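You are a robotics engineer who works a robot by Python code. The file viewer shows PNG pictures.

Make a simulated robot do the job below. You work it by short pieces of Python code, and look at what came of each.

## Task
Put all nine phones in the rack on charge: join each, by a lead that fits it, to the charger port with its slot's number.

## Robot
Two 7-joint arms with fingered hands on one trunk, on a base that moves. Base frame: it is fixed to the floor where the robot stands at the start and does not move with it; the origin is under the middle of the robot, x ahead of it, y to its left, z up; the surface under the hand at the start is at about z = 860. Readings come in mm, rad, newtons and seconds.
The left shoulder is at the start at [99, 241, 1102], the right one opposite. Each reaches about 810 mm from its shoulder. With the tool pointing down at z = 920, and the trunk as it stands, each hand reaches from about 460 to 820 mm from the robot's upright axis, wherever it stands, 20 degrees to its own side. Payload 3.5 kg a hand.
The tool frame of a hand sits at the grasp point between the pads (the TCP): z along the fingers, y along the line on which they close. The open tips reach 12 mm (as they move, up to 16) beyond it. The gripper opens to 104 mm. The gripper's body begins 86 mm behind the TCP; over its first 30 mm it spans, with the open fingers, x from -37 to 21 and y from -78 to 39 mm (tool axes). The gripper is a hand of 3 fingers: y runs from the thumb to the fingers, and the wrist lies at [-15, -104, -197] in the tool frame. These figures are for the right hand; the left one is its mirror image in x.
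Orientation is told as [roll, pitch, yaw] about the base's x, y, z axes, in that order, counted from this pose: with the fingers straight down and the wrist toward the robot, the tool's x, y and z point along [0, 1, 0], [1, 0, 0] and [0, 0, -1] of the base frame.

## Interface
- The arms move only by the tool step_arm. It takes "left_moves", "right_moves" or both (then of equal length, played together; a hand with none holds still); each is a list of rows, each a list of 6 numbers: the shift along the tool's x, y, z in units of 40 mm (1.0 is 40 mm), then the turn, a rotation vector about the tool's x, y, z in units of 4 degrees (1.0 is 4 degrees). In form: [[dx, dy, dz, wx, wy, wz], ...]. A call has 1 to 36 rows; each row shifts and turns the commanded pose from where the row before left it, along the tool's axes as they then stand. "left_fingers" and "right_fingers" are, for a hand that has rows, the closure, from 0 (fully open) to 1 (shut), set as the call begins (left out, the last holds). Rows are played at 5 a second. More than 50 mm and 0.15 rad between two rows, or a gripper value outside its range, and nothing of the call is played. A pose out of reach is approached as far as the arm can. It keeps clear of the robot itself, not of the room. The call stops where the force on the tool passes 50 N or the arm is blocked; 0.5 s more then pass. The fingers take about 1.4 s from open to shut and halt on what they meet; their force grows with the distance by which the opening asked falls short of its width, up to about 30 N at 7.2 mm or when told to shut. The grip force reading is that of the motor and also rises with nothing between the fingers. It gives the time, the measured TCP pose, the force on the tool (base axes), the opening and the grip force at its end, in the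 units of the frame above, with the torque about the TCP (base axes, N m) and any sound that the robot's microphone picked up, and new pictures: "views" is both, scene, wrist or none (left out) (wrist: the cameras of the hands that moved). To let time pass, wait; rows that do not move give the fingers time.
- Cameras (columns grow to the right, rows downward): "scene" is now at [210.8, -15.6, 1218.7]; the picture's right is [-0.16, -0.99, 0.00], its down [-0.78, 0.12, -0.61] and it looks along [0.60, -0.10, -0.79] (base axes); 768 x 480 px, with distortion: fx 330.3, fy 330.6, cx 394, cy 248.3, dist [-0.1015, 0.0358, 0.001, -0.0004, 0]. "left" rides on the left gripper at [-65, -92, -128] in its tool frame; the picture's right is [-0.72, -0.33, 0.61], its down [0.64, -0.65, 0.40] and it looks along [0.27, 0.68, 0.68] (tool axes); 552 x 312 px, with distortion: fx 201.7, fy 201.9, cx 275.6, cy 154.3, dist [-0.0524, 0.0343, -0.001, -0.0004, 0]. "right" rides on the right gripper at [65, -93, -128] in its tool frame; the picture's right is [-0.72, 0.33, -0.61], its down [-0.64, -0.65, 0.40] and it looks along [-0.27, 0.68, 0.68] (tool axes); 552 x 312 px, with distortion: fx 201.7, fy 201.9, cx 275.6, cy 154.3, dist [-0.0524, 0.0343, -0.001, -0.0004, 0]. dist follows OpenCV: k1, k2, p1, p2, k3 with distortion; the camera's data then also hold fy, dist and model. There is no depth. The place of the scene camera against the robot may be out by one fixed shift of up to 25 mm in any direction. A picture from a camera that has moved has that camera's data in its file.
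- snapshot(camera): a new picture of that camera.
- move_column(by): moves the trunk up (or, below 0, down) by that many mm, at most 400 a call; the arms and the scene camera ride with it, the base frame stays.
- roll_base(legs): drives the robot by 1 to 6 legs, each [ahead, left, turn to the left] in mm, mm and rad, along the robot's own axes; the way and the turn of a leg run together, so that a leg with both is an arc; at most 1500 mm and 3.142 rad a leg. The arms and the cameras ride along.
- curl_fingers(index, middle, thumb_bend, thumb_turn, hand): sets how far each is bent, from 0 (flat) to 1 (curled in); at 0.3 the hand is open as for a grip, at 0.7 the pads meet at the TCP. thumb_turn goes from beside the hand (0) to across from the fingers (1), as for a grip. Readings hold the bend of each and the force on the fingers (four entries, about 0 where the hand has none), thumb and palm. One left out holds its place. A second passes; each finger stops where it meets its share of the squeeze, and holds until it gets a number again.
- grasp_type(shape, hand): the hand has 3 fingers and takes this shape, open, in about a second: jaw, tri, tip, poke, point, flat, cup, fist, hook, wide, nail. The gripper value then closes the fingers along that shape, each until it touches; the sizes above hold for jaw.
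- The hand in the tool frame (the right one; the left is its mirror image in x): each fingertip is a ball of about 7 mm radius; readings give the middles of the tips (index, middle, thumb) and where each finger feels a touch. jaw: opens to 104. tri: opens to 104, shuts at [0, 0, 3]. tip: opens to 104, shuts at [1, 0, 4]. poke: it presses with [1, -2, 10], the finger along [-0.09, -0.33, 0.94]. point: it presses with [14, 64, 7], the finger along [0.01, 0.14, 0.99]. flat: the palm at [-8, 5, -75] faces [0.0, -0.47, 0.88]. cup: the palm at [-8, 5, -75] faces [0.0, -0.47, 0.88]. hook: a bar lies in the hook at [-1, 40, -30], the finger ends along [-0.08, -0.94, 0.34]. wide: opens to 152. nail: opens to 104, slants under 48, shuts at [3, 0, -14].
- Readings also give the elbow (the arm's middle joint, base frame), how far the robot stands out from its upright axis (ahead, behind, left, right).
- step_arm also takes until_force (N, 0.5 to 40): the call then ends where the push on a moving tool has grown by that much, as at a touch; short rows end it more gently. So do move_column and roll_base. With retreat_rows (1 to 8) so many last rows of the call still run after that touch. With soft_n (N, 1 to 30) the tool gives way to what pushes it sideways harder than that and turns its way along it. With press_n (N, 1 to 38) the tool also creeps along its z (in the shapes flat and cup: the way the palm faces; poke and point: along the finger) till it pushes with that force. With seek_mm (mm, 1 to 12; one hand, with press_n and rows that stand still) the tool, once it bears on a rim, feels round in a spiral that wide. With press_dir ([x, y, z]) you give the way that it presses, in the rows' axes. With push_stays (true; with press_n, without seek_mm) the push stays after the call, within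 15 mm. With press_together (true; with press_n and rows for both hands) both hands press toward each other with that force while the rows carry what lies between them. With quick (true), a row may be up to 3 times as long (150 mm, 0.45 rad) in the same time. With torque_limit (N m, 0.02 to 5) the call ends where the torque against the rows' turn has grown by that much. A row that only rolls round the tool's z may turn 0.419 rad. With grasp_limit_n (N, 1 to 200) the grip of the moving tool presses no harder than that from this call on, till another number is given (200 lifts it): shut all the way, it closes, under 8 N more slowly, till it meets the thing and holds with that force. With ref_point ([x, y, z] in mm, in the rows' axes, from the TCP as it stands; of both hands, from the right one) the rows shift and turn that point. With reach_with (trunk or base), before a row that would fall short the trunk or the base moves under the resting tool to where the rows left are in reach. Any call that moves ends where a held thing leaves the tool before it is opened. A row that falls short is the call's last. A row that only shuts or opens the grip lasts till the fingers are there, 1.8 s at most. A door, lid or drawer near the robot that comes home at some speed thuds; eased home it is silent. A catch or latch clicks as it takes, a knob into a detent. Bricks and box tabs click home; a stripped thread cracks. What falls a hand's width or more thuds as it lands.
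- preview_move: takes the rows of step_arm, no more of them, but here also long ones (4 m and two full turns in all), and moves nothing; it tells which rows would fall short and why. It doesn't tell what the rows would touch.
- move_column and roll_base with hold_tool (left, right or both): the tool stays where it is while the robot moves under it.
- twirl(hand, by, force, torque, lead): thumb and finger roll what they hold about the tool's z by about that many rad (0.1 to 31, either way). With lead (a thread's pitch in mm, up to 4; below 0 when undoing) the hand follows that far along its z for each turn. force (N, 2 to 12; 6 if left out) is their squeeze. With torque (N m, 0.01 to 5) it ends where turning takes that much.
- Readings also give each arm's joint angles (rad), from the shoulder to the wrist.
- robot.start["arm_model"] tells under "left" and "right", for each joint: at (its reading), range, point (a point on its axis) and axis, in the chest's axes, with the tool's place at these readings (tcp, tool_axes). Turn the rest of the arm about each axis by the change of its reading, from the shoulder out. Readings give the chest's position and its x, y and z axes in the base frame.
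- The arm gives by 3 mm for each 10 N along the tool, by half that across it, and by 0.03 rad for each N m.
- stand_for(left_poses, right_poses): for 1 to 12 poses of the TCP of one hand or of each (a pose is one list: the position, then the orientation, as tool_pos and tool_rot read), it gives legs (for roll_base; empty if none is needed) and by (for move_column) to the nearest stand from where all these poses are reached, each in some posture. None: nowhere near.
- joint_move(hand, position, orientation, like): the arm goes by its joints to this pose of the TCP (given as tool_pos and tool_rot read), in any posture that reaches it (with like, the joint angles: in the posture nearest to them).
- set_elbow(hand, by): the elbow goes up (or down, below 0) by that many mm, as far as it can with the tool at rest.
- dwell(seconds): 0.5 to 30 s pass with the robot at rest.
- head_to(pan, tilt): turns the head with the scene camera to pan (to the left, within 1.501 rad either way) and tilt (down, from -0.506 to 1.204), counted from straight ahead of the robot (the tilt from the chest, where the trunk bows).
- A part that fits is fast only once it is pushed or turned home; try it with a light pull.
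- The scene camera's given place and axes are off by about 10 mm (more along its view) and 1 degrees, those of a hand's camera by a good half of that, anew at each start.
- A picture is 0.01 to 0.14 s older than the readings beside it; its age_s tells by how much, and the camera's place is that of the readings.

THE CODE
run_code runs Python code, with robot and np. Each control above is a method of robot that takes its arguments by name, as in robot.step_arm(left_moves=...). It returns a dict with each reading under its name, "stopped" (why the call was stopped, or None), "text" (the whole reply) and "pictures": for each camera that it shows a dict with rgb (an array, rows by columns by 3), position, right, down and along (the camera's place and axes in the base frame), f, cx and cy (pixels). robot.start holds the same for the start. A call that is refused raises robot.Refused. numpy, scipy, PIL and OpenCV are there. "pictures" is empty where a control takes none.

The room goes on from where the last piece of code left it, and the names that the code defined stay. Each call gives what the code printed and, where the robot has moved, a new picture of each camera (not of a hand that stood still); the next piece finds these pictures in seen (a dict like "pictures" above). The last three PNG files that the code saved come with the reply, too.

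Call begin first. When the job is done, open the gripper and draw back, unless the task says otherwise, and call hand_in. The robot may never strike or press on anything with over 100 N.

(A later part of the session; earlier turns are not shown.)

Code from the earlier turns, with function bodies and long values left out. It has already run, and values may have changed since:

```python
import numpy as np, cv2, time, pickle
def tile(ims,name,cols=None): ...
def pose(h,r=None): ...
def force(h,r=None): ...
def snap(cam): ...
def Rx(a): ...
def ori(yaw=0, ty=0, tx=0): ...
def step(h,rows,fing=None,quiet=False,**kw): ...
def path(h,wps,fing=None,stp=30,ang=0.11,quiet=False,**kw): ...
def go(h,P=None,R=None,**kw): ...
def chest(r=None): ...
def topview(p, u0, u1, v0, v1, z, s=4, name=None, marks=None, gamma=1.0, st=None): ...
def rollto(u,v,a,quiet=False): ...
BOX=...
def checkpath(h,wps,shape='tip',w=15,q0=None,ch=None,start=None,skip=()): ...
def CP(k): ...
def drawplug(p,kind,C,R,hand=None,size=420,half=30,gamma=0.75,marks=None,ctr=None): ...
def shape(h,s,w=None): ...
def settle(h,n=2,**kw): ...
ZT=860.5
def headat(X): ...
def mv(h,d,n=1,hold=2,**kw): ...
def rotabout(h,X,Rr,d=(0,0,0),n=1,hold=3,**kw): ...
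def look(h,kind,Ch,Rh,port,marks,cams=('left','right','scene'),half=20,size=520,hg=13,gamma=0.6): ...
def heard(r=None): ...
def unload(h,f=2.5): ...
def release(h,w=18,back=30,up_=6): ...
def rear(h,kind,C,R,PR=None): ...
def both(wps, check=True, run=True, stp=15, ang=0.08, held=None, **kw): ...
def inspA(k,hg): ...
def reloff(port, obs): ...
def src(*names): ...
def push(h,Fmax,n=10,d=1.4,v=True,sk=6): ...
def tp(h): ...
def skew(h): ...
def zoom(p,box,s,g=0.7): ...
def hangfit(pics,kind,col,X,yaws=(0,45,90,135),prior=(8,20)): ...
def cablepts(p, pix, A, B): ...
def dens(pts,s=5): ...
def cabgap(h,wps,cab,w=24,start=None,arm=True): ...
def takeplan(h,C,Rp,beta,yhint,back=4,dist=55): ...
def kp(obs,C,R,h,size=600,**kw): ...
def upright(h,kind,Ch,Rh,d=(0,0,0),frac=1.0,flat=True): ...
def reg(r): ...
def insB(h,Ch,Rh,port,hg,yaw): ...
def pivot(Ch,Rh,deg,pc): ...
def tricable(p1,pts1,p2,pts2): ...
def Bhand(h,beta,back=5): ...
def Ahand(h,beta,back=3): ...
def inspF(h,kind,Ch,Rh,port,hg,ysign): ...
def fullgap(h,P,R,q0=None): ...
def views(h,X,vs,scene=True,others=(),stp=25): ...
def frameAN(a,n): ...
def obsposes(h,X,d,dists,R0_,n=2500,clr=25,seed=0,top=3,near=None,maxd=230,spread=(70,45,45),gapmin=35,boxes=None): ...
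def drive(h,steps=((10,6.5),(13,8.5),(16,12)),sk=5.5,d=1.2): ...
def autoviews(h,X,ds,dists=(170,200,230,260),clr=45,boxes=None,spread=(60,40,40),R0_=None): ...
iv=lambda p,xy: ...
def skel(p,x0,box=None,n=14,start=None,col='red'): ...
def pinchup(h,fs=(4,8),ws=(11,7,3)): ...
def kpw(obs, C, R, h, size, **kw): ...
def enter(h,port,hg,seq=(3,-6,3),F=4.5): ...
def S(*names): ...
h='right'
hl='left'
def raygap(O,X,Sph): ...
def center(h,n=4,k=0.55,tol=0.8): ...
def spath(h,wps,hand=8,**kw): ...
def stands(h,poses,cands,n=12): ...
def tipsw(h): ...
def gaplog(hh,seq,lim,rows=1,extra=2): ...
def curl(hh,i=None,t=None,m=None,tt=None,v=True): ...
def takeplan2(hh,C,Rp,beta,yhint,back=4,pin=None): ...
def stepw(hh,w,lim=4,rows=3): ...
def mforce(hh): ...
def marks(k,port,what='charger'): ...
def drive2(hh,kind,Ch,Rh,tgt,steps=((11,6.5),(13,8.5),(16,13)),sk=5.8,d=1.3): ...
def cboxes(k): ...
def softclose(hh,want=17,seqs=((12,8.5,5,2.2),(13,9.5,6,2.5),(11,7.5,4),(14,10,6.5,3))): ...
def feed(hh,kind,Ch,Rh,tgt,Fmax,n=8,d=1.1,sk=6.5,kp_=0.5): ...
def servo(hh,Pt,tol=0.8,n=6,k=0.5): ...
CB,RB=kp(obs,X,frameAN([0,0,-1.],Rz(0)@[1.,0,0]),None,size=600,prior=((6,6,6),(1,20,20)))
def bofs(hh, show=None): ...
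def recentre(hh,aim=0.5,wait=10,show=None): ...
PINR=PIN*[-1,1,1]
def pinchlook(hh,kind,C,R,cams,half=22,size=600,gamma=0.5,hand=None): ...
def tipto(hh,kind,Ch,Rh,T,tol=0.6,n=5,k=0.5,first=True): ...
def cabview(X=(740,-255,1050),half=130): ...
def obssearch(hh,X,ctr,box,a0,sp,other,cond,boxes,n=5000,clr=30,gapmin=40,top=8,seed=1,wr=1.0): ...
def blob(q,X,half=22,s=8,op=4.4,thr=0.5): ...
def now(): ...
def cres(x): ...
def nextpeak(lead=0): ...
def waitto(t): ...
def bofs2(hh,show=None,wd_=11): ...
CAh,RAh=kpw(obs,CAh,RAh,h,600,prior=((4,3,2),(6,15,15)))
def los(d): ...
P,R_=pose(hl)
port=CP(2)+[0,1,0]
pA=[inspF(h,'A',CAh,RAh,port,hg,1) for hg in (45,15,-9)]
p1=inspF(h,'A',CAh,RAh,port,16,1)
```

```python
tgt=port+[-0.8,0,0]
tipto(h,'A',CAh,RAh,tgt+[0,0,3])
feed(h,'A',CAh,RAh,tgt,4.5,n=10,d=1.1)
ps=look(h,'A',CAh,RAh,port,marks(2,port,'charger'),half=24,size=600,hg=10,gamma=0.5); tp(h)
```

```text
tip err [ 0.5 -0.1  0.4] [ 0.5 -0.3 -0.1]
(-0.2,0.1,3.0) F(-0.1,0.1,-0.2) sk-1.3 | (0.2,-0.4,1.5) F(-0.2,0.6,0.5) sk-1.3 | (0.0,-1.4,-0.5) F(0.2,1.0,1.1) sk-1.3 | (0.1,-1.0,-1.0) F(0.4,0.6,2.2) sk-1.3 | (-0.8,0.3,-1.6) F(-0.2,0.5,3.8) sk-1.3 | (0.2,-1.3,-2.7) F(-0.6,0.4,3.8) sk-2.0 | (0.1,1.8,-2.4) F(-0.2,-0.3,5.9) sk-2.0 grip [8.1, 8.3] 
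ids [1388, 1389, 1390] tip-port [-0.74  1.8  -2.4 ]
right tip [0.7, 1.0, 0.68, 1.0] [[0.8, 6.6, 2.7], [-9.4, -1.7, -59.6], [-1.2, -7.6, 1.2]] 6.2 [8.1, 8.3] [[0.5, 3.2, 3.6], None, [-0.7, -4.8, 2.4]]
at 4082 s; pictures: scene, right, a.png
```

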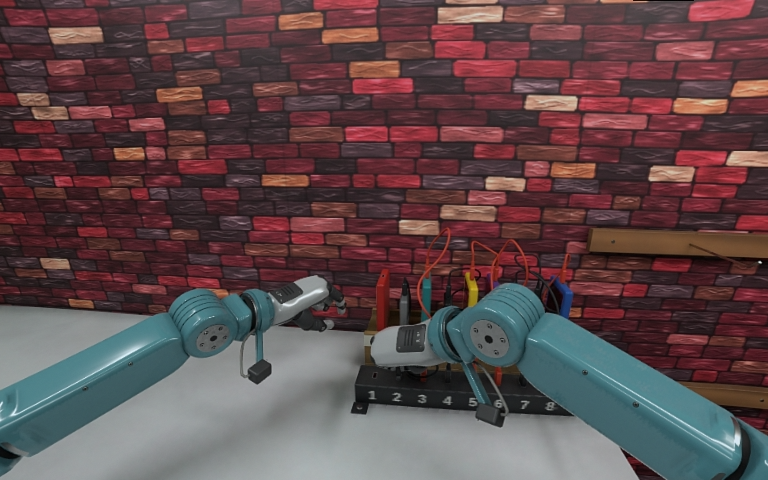

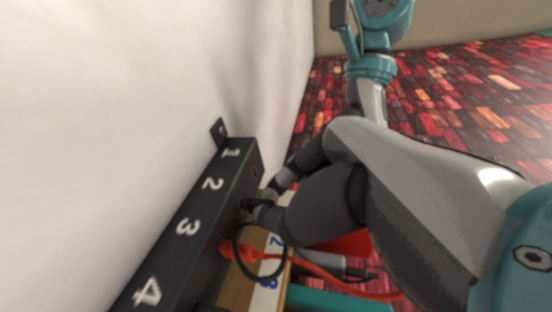

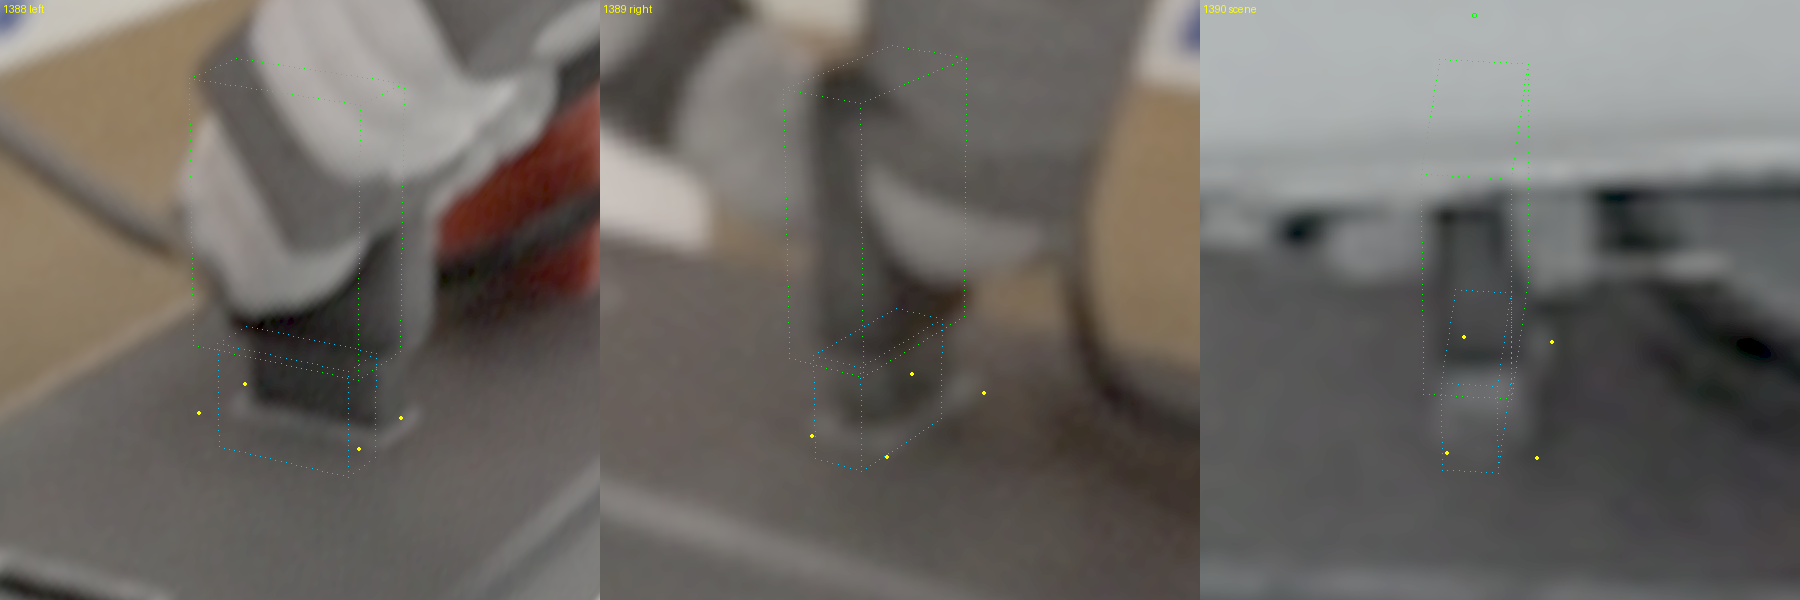

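```python
tgt=port+[-0.9,0.6,0]
ok=drive2(h,'A',CAh,RAh,tgt,steps=((13,8.5),(16,12)))
ps=look(h,'A',CAh,RAh,port,marks(2,port,'charger'),half=24,size=600,hg=10,gamma=0.5); tp(h)
```

```text
(0.7,0.8,-3.5) F(-0.4,1.1,5.9) sk-2.8 | (1.1,0.9,-3.8) F(-0.1,1.5,6.5) sk-2.8 | (-0.7,0.6,-4.1) F(-0.2,1.6,7.7) sk-2.8 | (0.4,0.7,-5.2) F(-0.3,1.0,9.1) sk-3.6 grip [11.6, 10.6] 
skew -12.4
right tip [0.69, 1.0, 0.72, 1.0] [[12.0, 7.0, 4.9], [-9.4, -1.7, -59.6], [-0.4, -3.5, 1.3]] 5.3 [16.1, 14.9] [[12.5, 4.4, 3.2], None, [-0.8, -2.5, 1.6]]
ids [1391, 1392, 1393] tip-port [-1.26  0.54 -6.49]
right tip [0.69, 1.0, 0.72, 1.0] [[12.0, 7.0, 4.9], [-9.4, -1.7, -59.6], [-0.4, -3.5, 1.3]] 5.3 [16.1, 14.9] [[12.5, 4.4, 3.2], None, [-0.8, -2.5, 1.6]]
at 4087 s; pictures: scene, right, a.png
```

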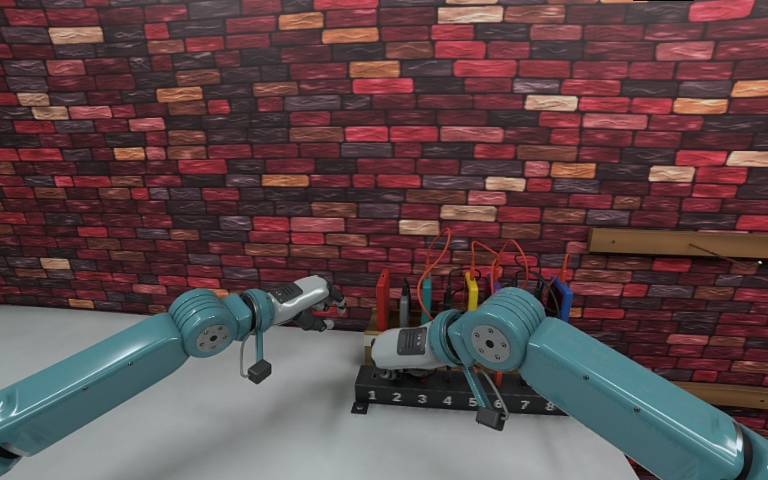

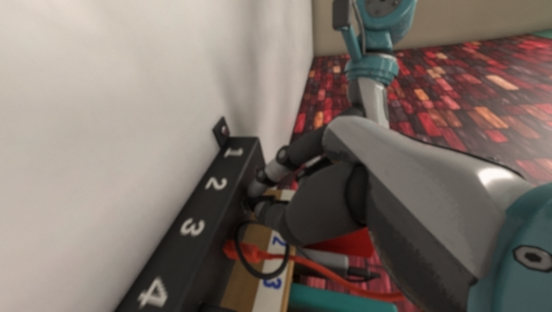

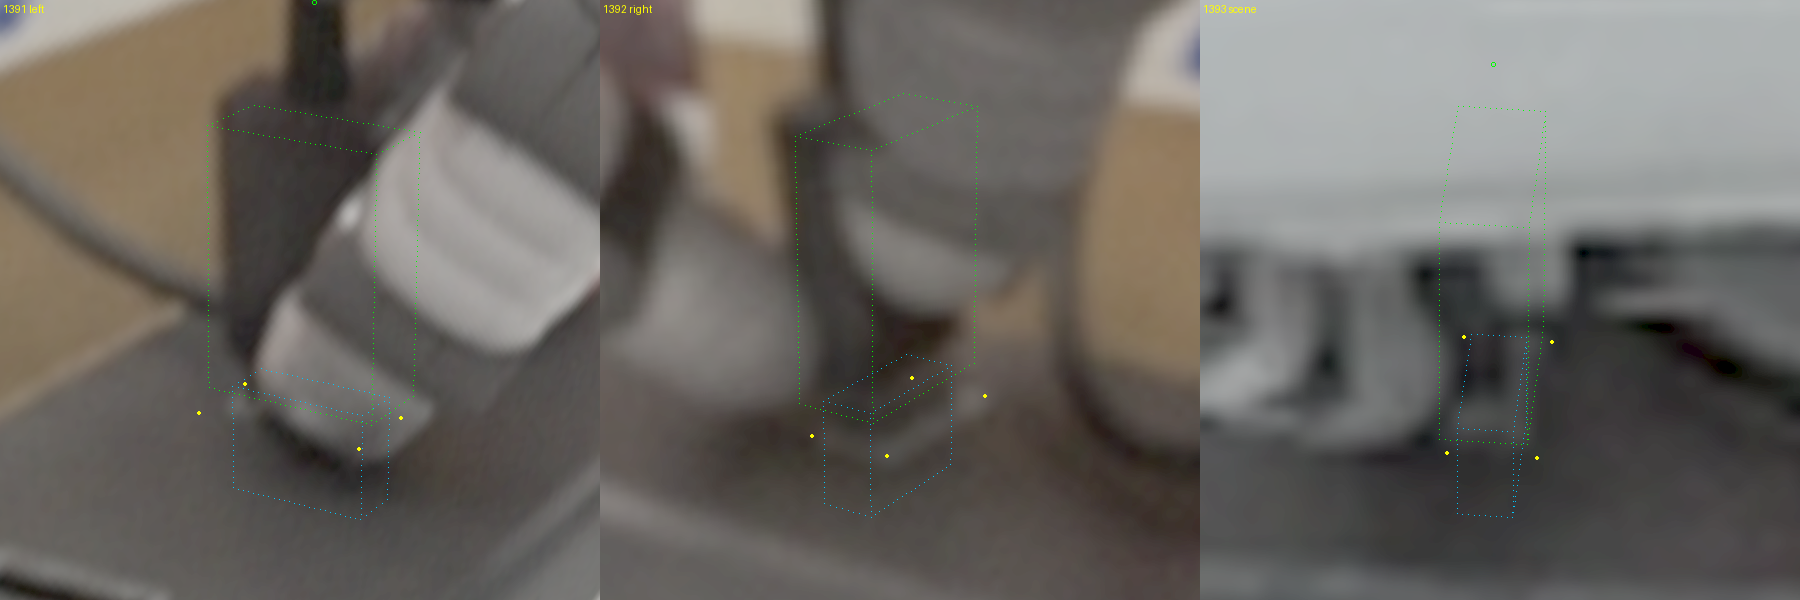

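```python
stepw(h,15,lim=6); print(force(h)); unload(h)
P,R_=pose(h); Pn=port+[-0.6,0.3,4.5+11+2.5]-R_@PINR; print(P,Pn)
go(h,Pn,R_,stp=3,until_force=3,quiet=True); servo(h,Pn,tol=0.7)
Rv=np.c_[[0,0,-1.],[1,0,0],[0,-1,0]]
ps=pinchlook(h,'A',port+[-0.6,0.3,15.5],Rv,('left','right','scene'),half=24)
```

```text
w 15 gap 31.1 [-0.2 15.   4.1] [  0.3 -16.1   3.1] 15.6 [0.0, 0.0] None
[-0.67 -0.19  0.5 ]
unloaded [-0.67 -0.19  0.5 ]
[ 698.75 -181.13  916.7 ] [ 697.7  -181.04  917.73]
servo 5 [-0.7 -1.5 -0.3]
[[ -0.2  15.    4.1]
 [  0.3 -16.1   3.1]]
at 4096 s; pictures: scene, right, a.png
```

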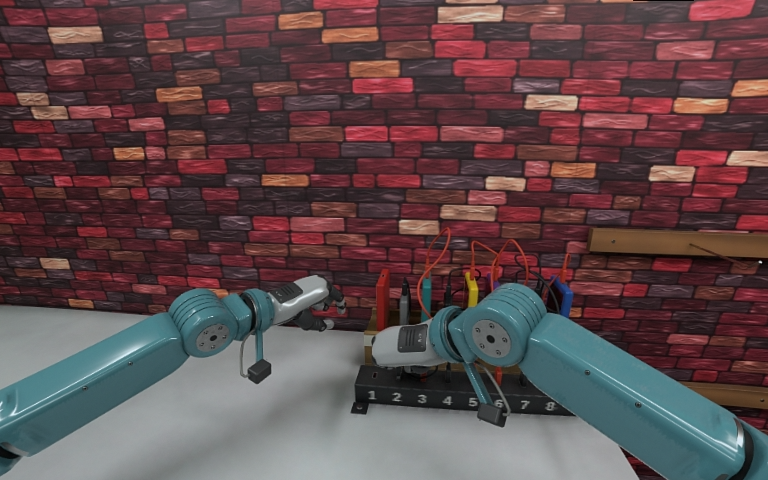

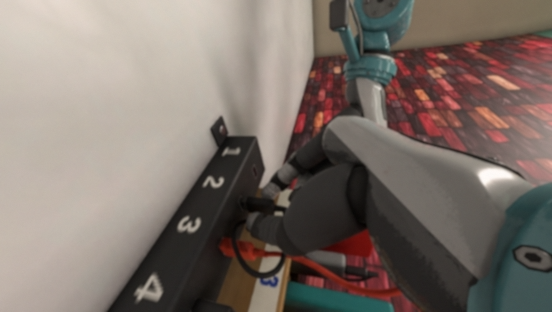

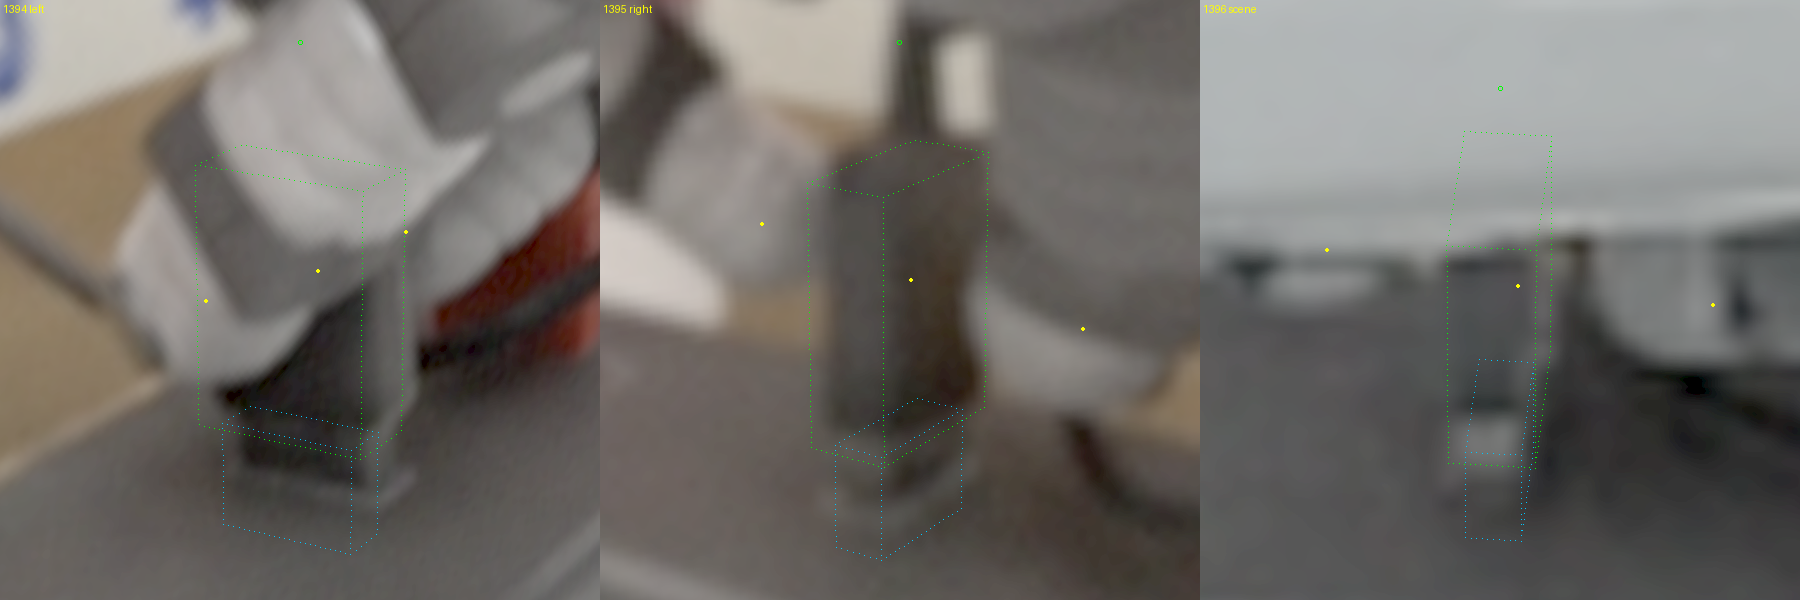

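```python
mv(h,(0.5,1.0,1.0),hold=3)
for w in (9,5.5,2.2): stepw(h,w)
for f in (7,10,13): step(h,[[0]*6]*3,fing=1.0,grasp_limit_n=f,quiet=True)
tp(h); print(force(h))
ok=push(h,9,n=10,d=1.3,sk=5)
if not ok and abs(skew(h))<4:
    step(h,[[0]*6]*3,fing=1.0,grasp_limit_n=15,quiet=True); ok=bool(heard()) or push(h,12,n=8,d=1.3,sk=5)
tp(h)
ps=pinchlook(h,'A',port+[-0.6,0.3,11],Rv,('left','right','scene'),half=24)
```

```text
w 9 gap 19.8 [0.6 7.9 4.1] [  0.3 -11.9   1.8] 11.0 [1.7, 1.4] [[0.7, 3.4, 3.0], None, [0.4, -5.2, 3.0]]
w 5.5 gap 19.2 [0.7 7.3 3.2] [  0.3 -11.9   1.8] 12.1 [1.8, 1.6] [[1.2, 3.1, 3.6], None, [1.2, -5.1, 1.8]]
w 2.2 gap 19.2 [0.7 7.3 3.2] [  0.3 -11.9   1.8] 12.1 [1.8, 1.5] [[1.2, 3.3, 2.8], None, [0.7, -5.5, 2.0]]
right tip [0.7, 1.0, 0.67, 1.0] [[0.9, 6.4, 3.4], [-9.7, -2.9, -58.5], [-0.3, -9.8, 2.2]] 6.6 [10.9, 10.9] [[0.2, 2.8, 3.4], None, [0.2, -5.4, 3.0]]
[-0.54  0.06  0.2 ]
z920.3 F(-0.7,-1.1,1.9) sk(-1.2,-1.2) | z918.6 F(1.0,-0.6,3.7) sk(-1.2,-1.2) | z918.2 F(-0.6,0.3,6.3) sk(-2.9,-1.4) | z917.7 F(-0.4,-0.3,7.0) sk(-2.9,-1.4) | z918.7 F(0.2,-0.1,7.4) sk(-2.9,-1.3) | z917.7 F(-0.7,-2.1,9.0) sk(-3.3,-2.4) | z917.4 F(-1.2,-1.2,9.6) sk(-3.3,-2.4) grip [11.3, 12.9] 
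z916.0 F(-0.6,-1.4,10.3) sk(-3.3,-2.4) | z915.9 F(-2.1,-1.5,12.0) sk(-4.2,-1.2) | z914.1 F(-1.6,-0.9,12.6) sk(-4.2,-1.2) grip [13.8, 16.2] 
right tip [0.69, 1.0, 0.67, 1.0] [[1.6, 8.0, 3.7], [-9.7, -2.9, -58.5], [-2.6, -8.9, 2.5]] 6.4 [13.8, 16.2] [[1.0, 3.9, 3.2], None, [-2.5, -4.2, 1.9]]
[[ 1.6  8.   3.7]
 [-2.6 -8.9  2.5]]
at 4112 s; pictures: scene, right, a.png
```

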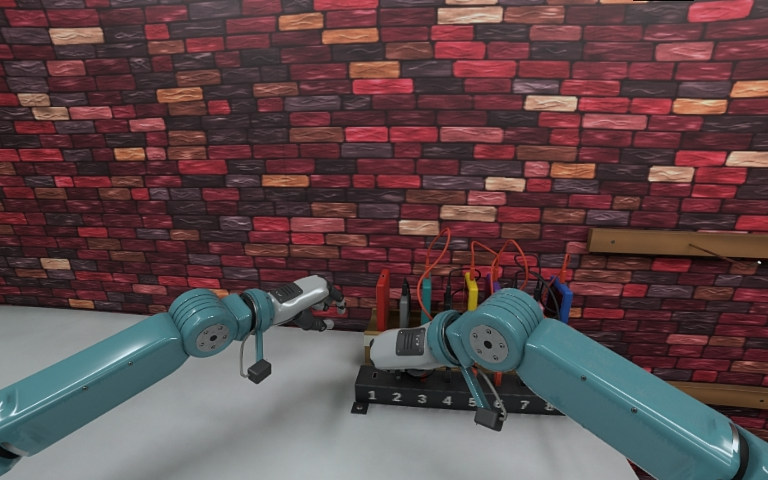

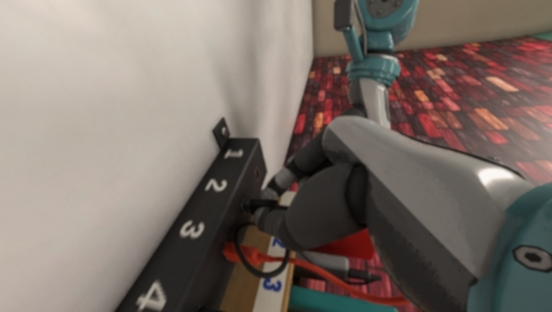

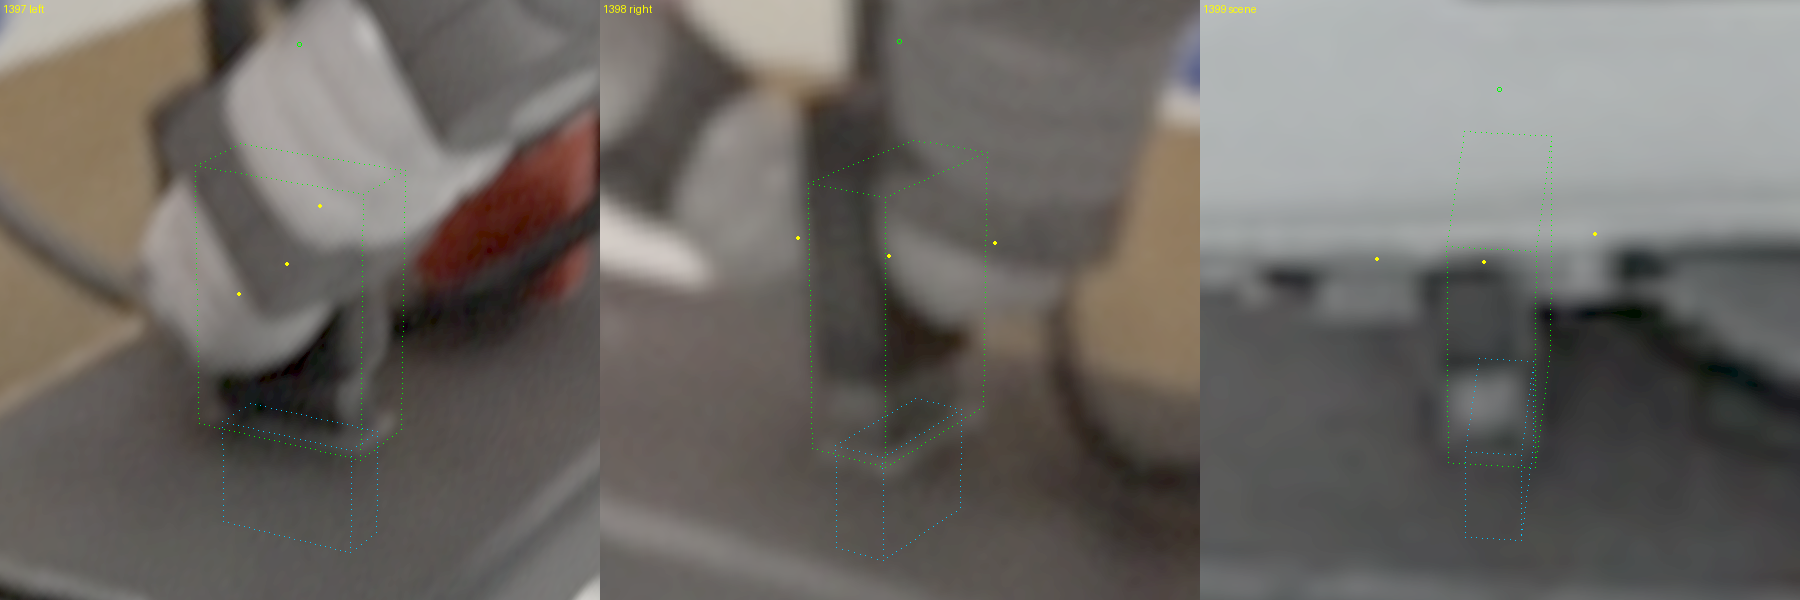

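```python
mv(h,(-1.2,-1.0,1.8),hold=3); print(mforce(h),skew(h),heard())
mv(h,(-1.2,-1.0,0.5),hold=3); print(mforce(h),skew(h),heard())
mv(h,(-0.8,-0.6,0),hold=3); print(mforce(h),skew(h),heard())
ps=pinchlook(h,'A',port+[-0.6,0.3,15.5],Rv,('left','right','scene'),half=24); print(pose(h)[0])
```

```text
[-0.11 -0.58 10.51] -4.7 []
[0.52 1.16 9.61] -4.7 []
[0.88 2.13 8.61] -3.9000000000000004 []
[[ 0.8  8.6  4.4]
 [-3.1 -8.3  1.4]]
[ 696.61 -181.63  914.5 ]
at 4114 s; pictures: scene, a.png
```

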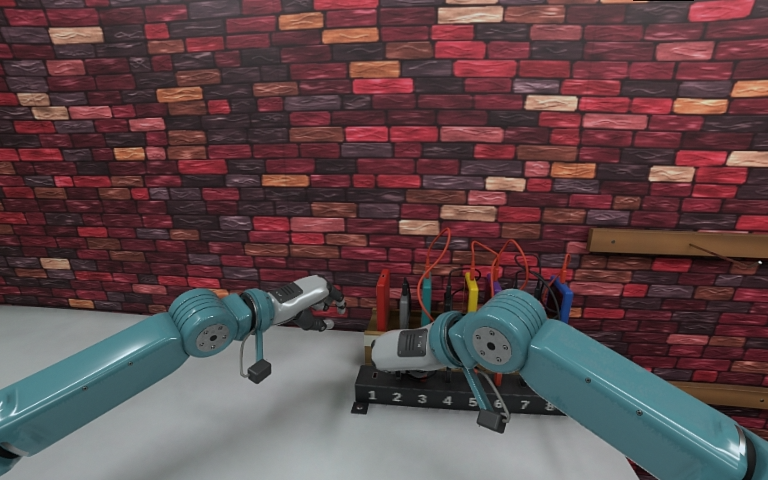

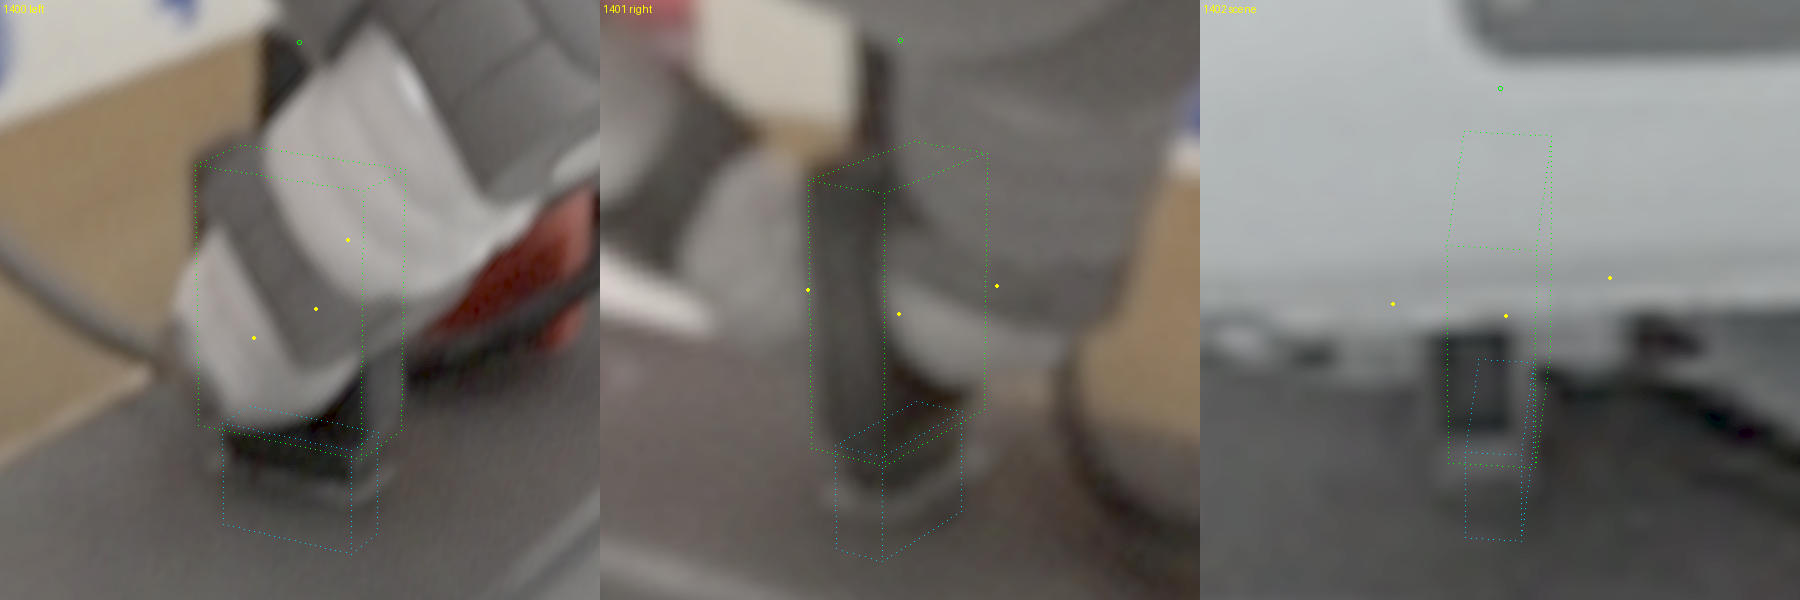

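```python
P,R_=pose(h); rotabout(h,P+R_@PINR-[0,0,4],Rx(5),n=3); print(mforce(h),skew(h),heard())
ok=push(h,13.5,n=7,d=1.2,sk=6.5); tp(h)
ps=pinchlook(h,'A',port+[-0.6,0.3,11],Rv,('left','right','scene'),half=24); print(pose(h)[0])
```

```text
[0.15 0.74 8.22] -3.7 []
z914.1 F(0.2,0.4,9.8) sk(-3.7,-2.5) | z913.4 F(-0.9,-0.4,11.8) sk(-4.3,-2.9) | z913.0 F(1.1,-0.6,12.0) sk(-4.3,-2.9) | z909.4 F(0.5,0.5,8.8) sk(-4.3,-2.9)['heard: snap'] grip [14.3, 14.1] 
right tip [0.68, 1.0, 0.67, 1.0] [[0.6, 8.0, 3.9], [-9.7, -2.9, -58.5], [-3.7, -8.1, 1.0]] 6.0 [14.3, 14.1] [[0.4, 5.1, 3.0], None, [-2.5, -2.6, 1.7]]
[[ 0.6  8.   3.9]
 [-3.7 -8.1  1. ]]
[ 695.51 -183.28  909.4 ]
at 4120 s; pictures: scene, right, a.png
```

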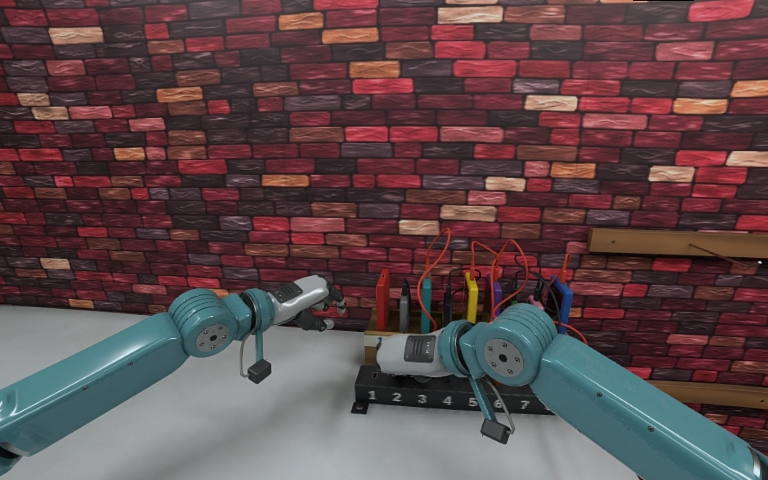

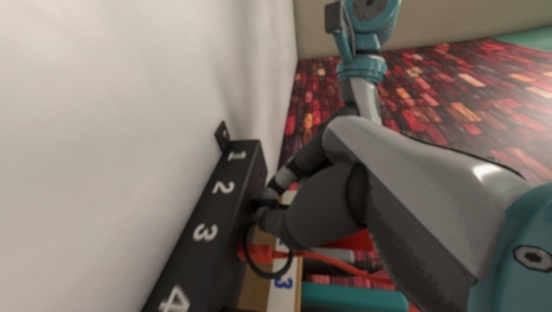

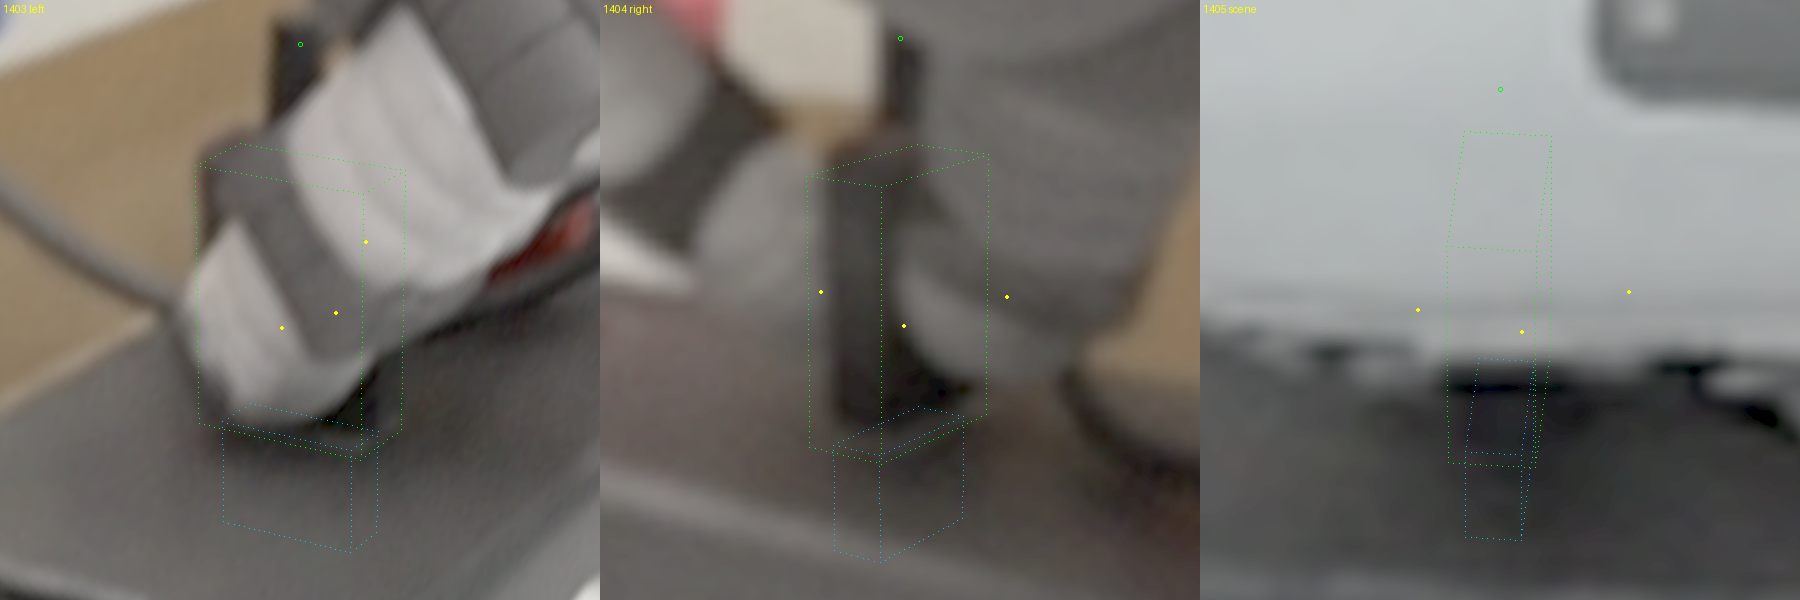

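```python
push(h,13.5,n=5,d=1.2,sk=7)
release(h,w=17,back=22,up_=6)
ps=[snap(c) for c in ('left','right')]
tile([drawplug(q,None,port+[0,0,14],RB,None,half=34,size=700,marks=marks(2,port,'charger'),gamma=0.45) for q in ps],'a.png')
```

```text
z909.2 F(0.4,0.0,10.5) sk(-4.3,-2.9) | z909.0 F(-0.2,-1.0,11.4) sk(-4.3,-2.9) | z907.1 F(-0.6,0.4,12.4) sk(-4.3,-2.9) | z906.7 F(-0.4,0.8,13.7) sk(-5.6,-2.1) grip [14.5, 14.5] 
unloaded [-0.9  -0.87  0.2 ]
t4129 r P[ 683.2 -186.5  930. ] F[ 0.  -0.4 -0.1] w18.4 ff(0.1, 0.0, 0.0) | stops so far: 1 err 3.5 mm 0.3 deg
at 4129 s; pictures: scene, right, a.png
```

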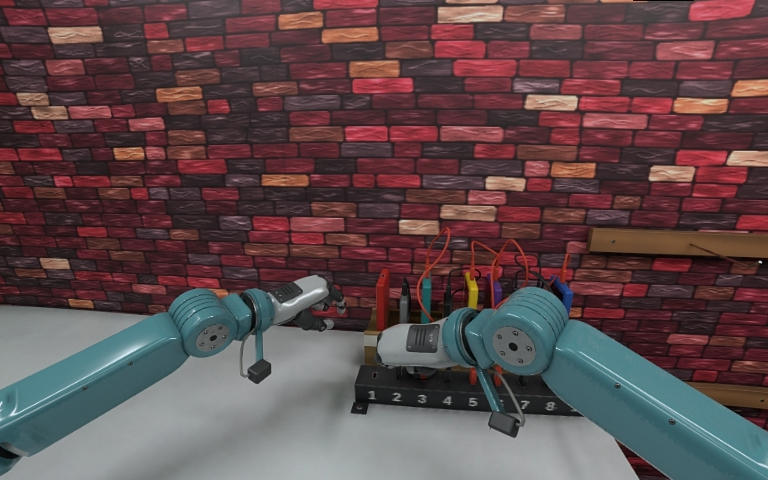

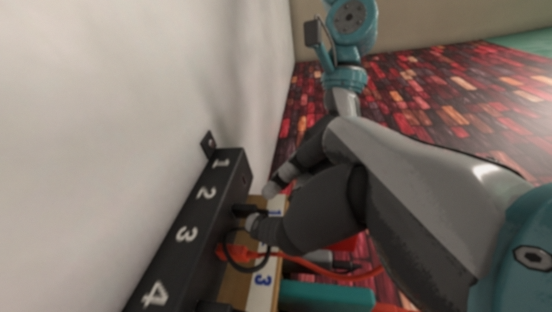

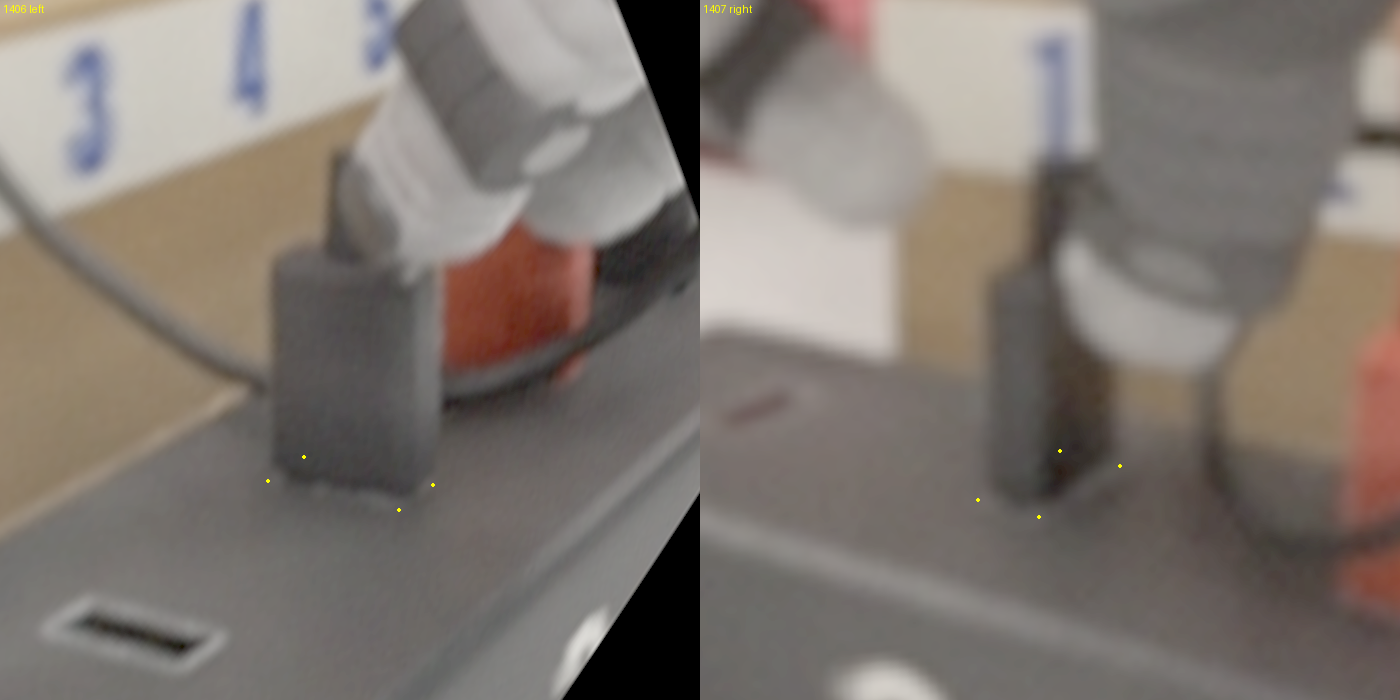

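```python
P,R_=pose(h); go(h,P+[-35,0,22],R_,stp=5,until_force=2); go(h,P+[-85,-5,50],R_,stp=8,until_force=2)
ps=cabview((730,-190,960),half=110)
```

```text
t4131 r P[ 648.7 -186.5  954.2] F[-0.1 -0.5  0.8] w18.4 ff(0.0, 0.1, 0.0) | stops so far: 1 err 2.3 mm 0.0 deg
t4134 r P[ 595.5 -191.3  981.1] F[0.7 0.3 0.1] w18.4 ff(0.0, 0.0, 0.1) | stops so far: 1 err 2.9 mm 0.3 deg
at 4134 s; pictures: scene, right, a.png
```

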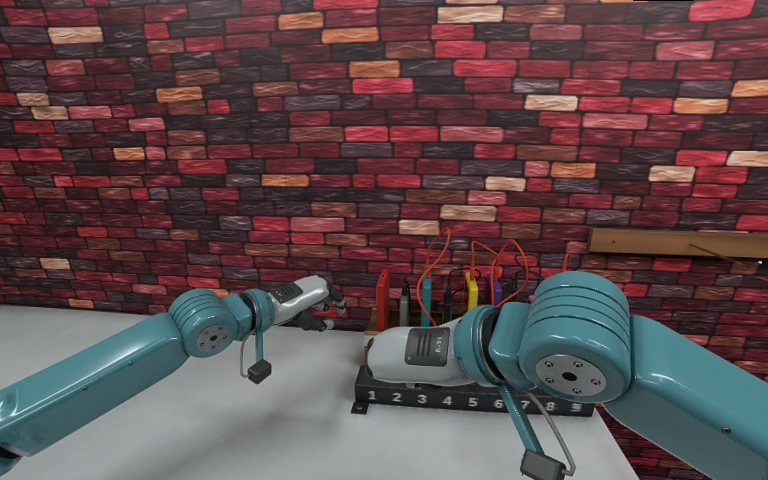

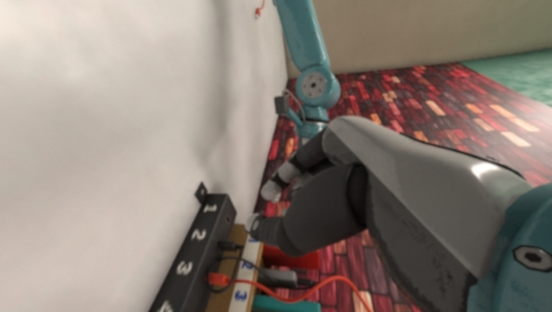

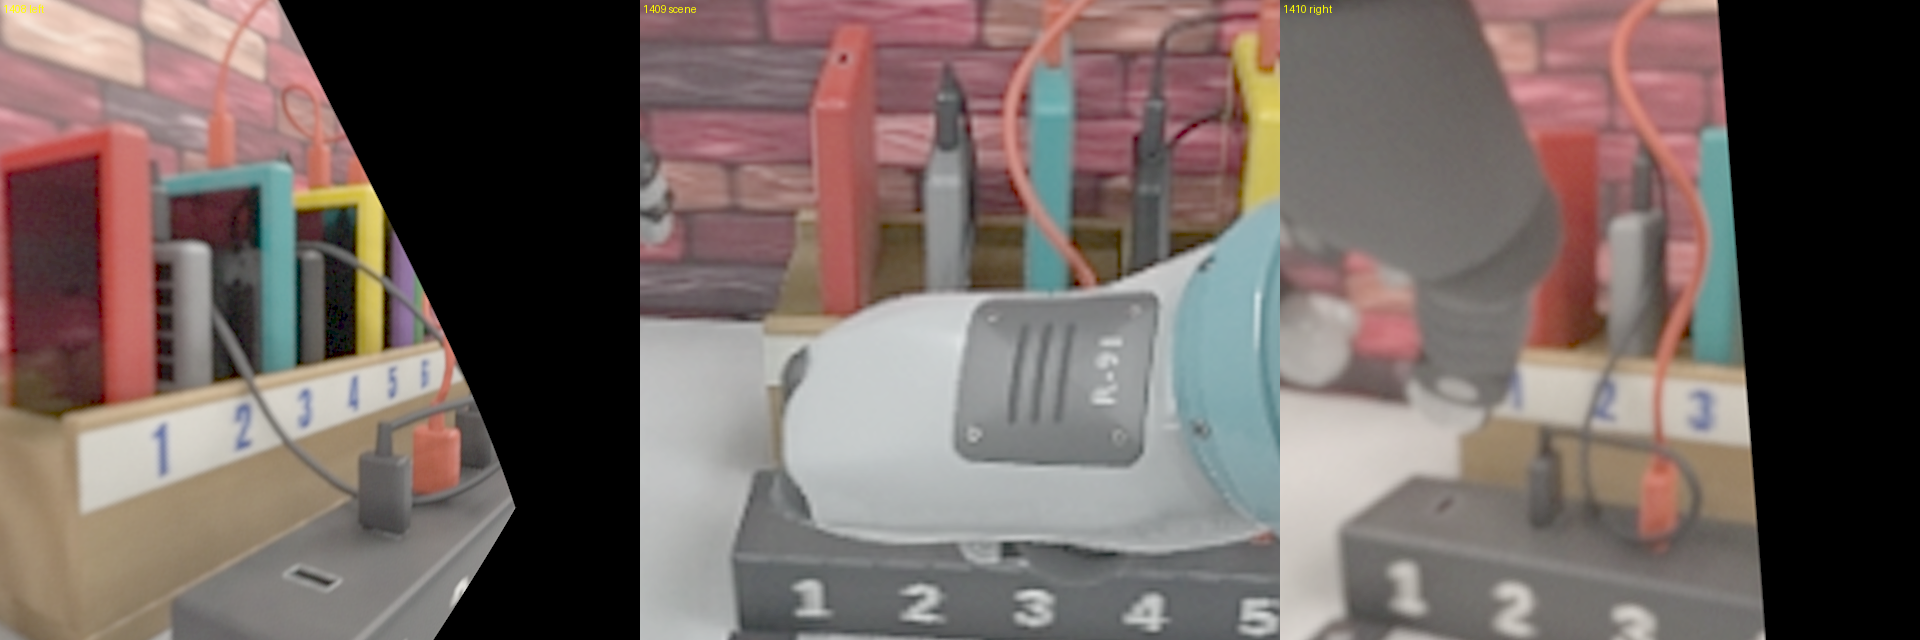

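```python
both([(((700,-20,1030),ori(-25,5,-20)),((560,-260,1060),ori(55,-20,0))),(((560,0,1080),ori(-5,0,0)),((520,-420,1080),ori(15,0,0)))],stp=22)
r=reg(robot.move_column(by=50)); print(chest()[0])
rollto(-50,-215,0); rollto(-50,210,0)
Rg=ori(19,0,0); shape(hl,'nail',25)
wps=[((513,398,1000),Rg),((513,398,ZT+45),Rg)]
print(checkpath(hl,wps,shape='nail')); path(hl,wps); headat((513,398,860)); settle(hl,2)
ps=[snap('left'),snap('scene')]
tile([topview(q,475,545,360,430,ZT+3.5,s=9,gamma=0.7) for q in ps],'a.png',2)
```

```text
{'gap': 126.8, 'len': 422, 'err': 0.2, 'clr': (63.4, 'phones', 25, 'left')}
t4138 l P[ 559.     1.6 1081.2] F[ 0.1 -1.1  0. ] w16.6 ff(0.1, 0.0, 0.0) | stops so far: 1 err 2.3
t4138 r P[ 520.8 -416.8 1078.8] F[-0.2  1.1 -0.4] w18.4 ff(0.0, 0.0, 0.1) | stops so far: 1 err 3.5
[ 111.85 -224.61 1115.7 ]
base [ -47.77 -212.13    0.  ] None
base [-52.22 202.1    0.02] None
{'hand': (53.0, 'table', 29), 'arm': (119.4, 'table', 6), 'err': np.float64(0.0), 'jump': np.float64(0.06), 'q': array([ 1.42,  0.66, -1.13,  1.93,  0.71, -1.76,  1.34])}
t4150 l P[512.7 398.7 906. ] F[ 0.1  0.1 -1.1] w25.7 ff(0.0, 0.0, 0.1) | stops so far: 1 err 0.9 mm 0.3 deg
at 4152 s; pictures: scene, right, left, a.png
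```

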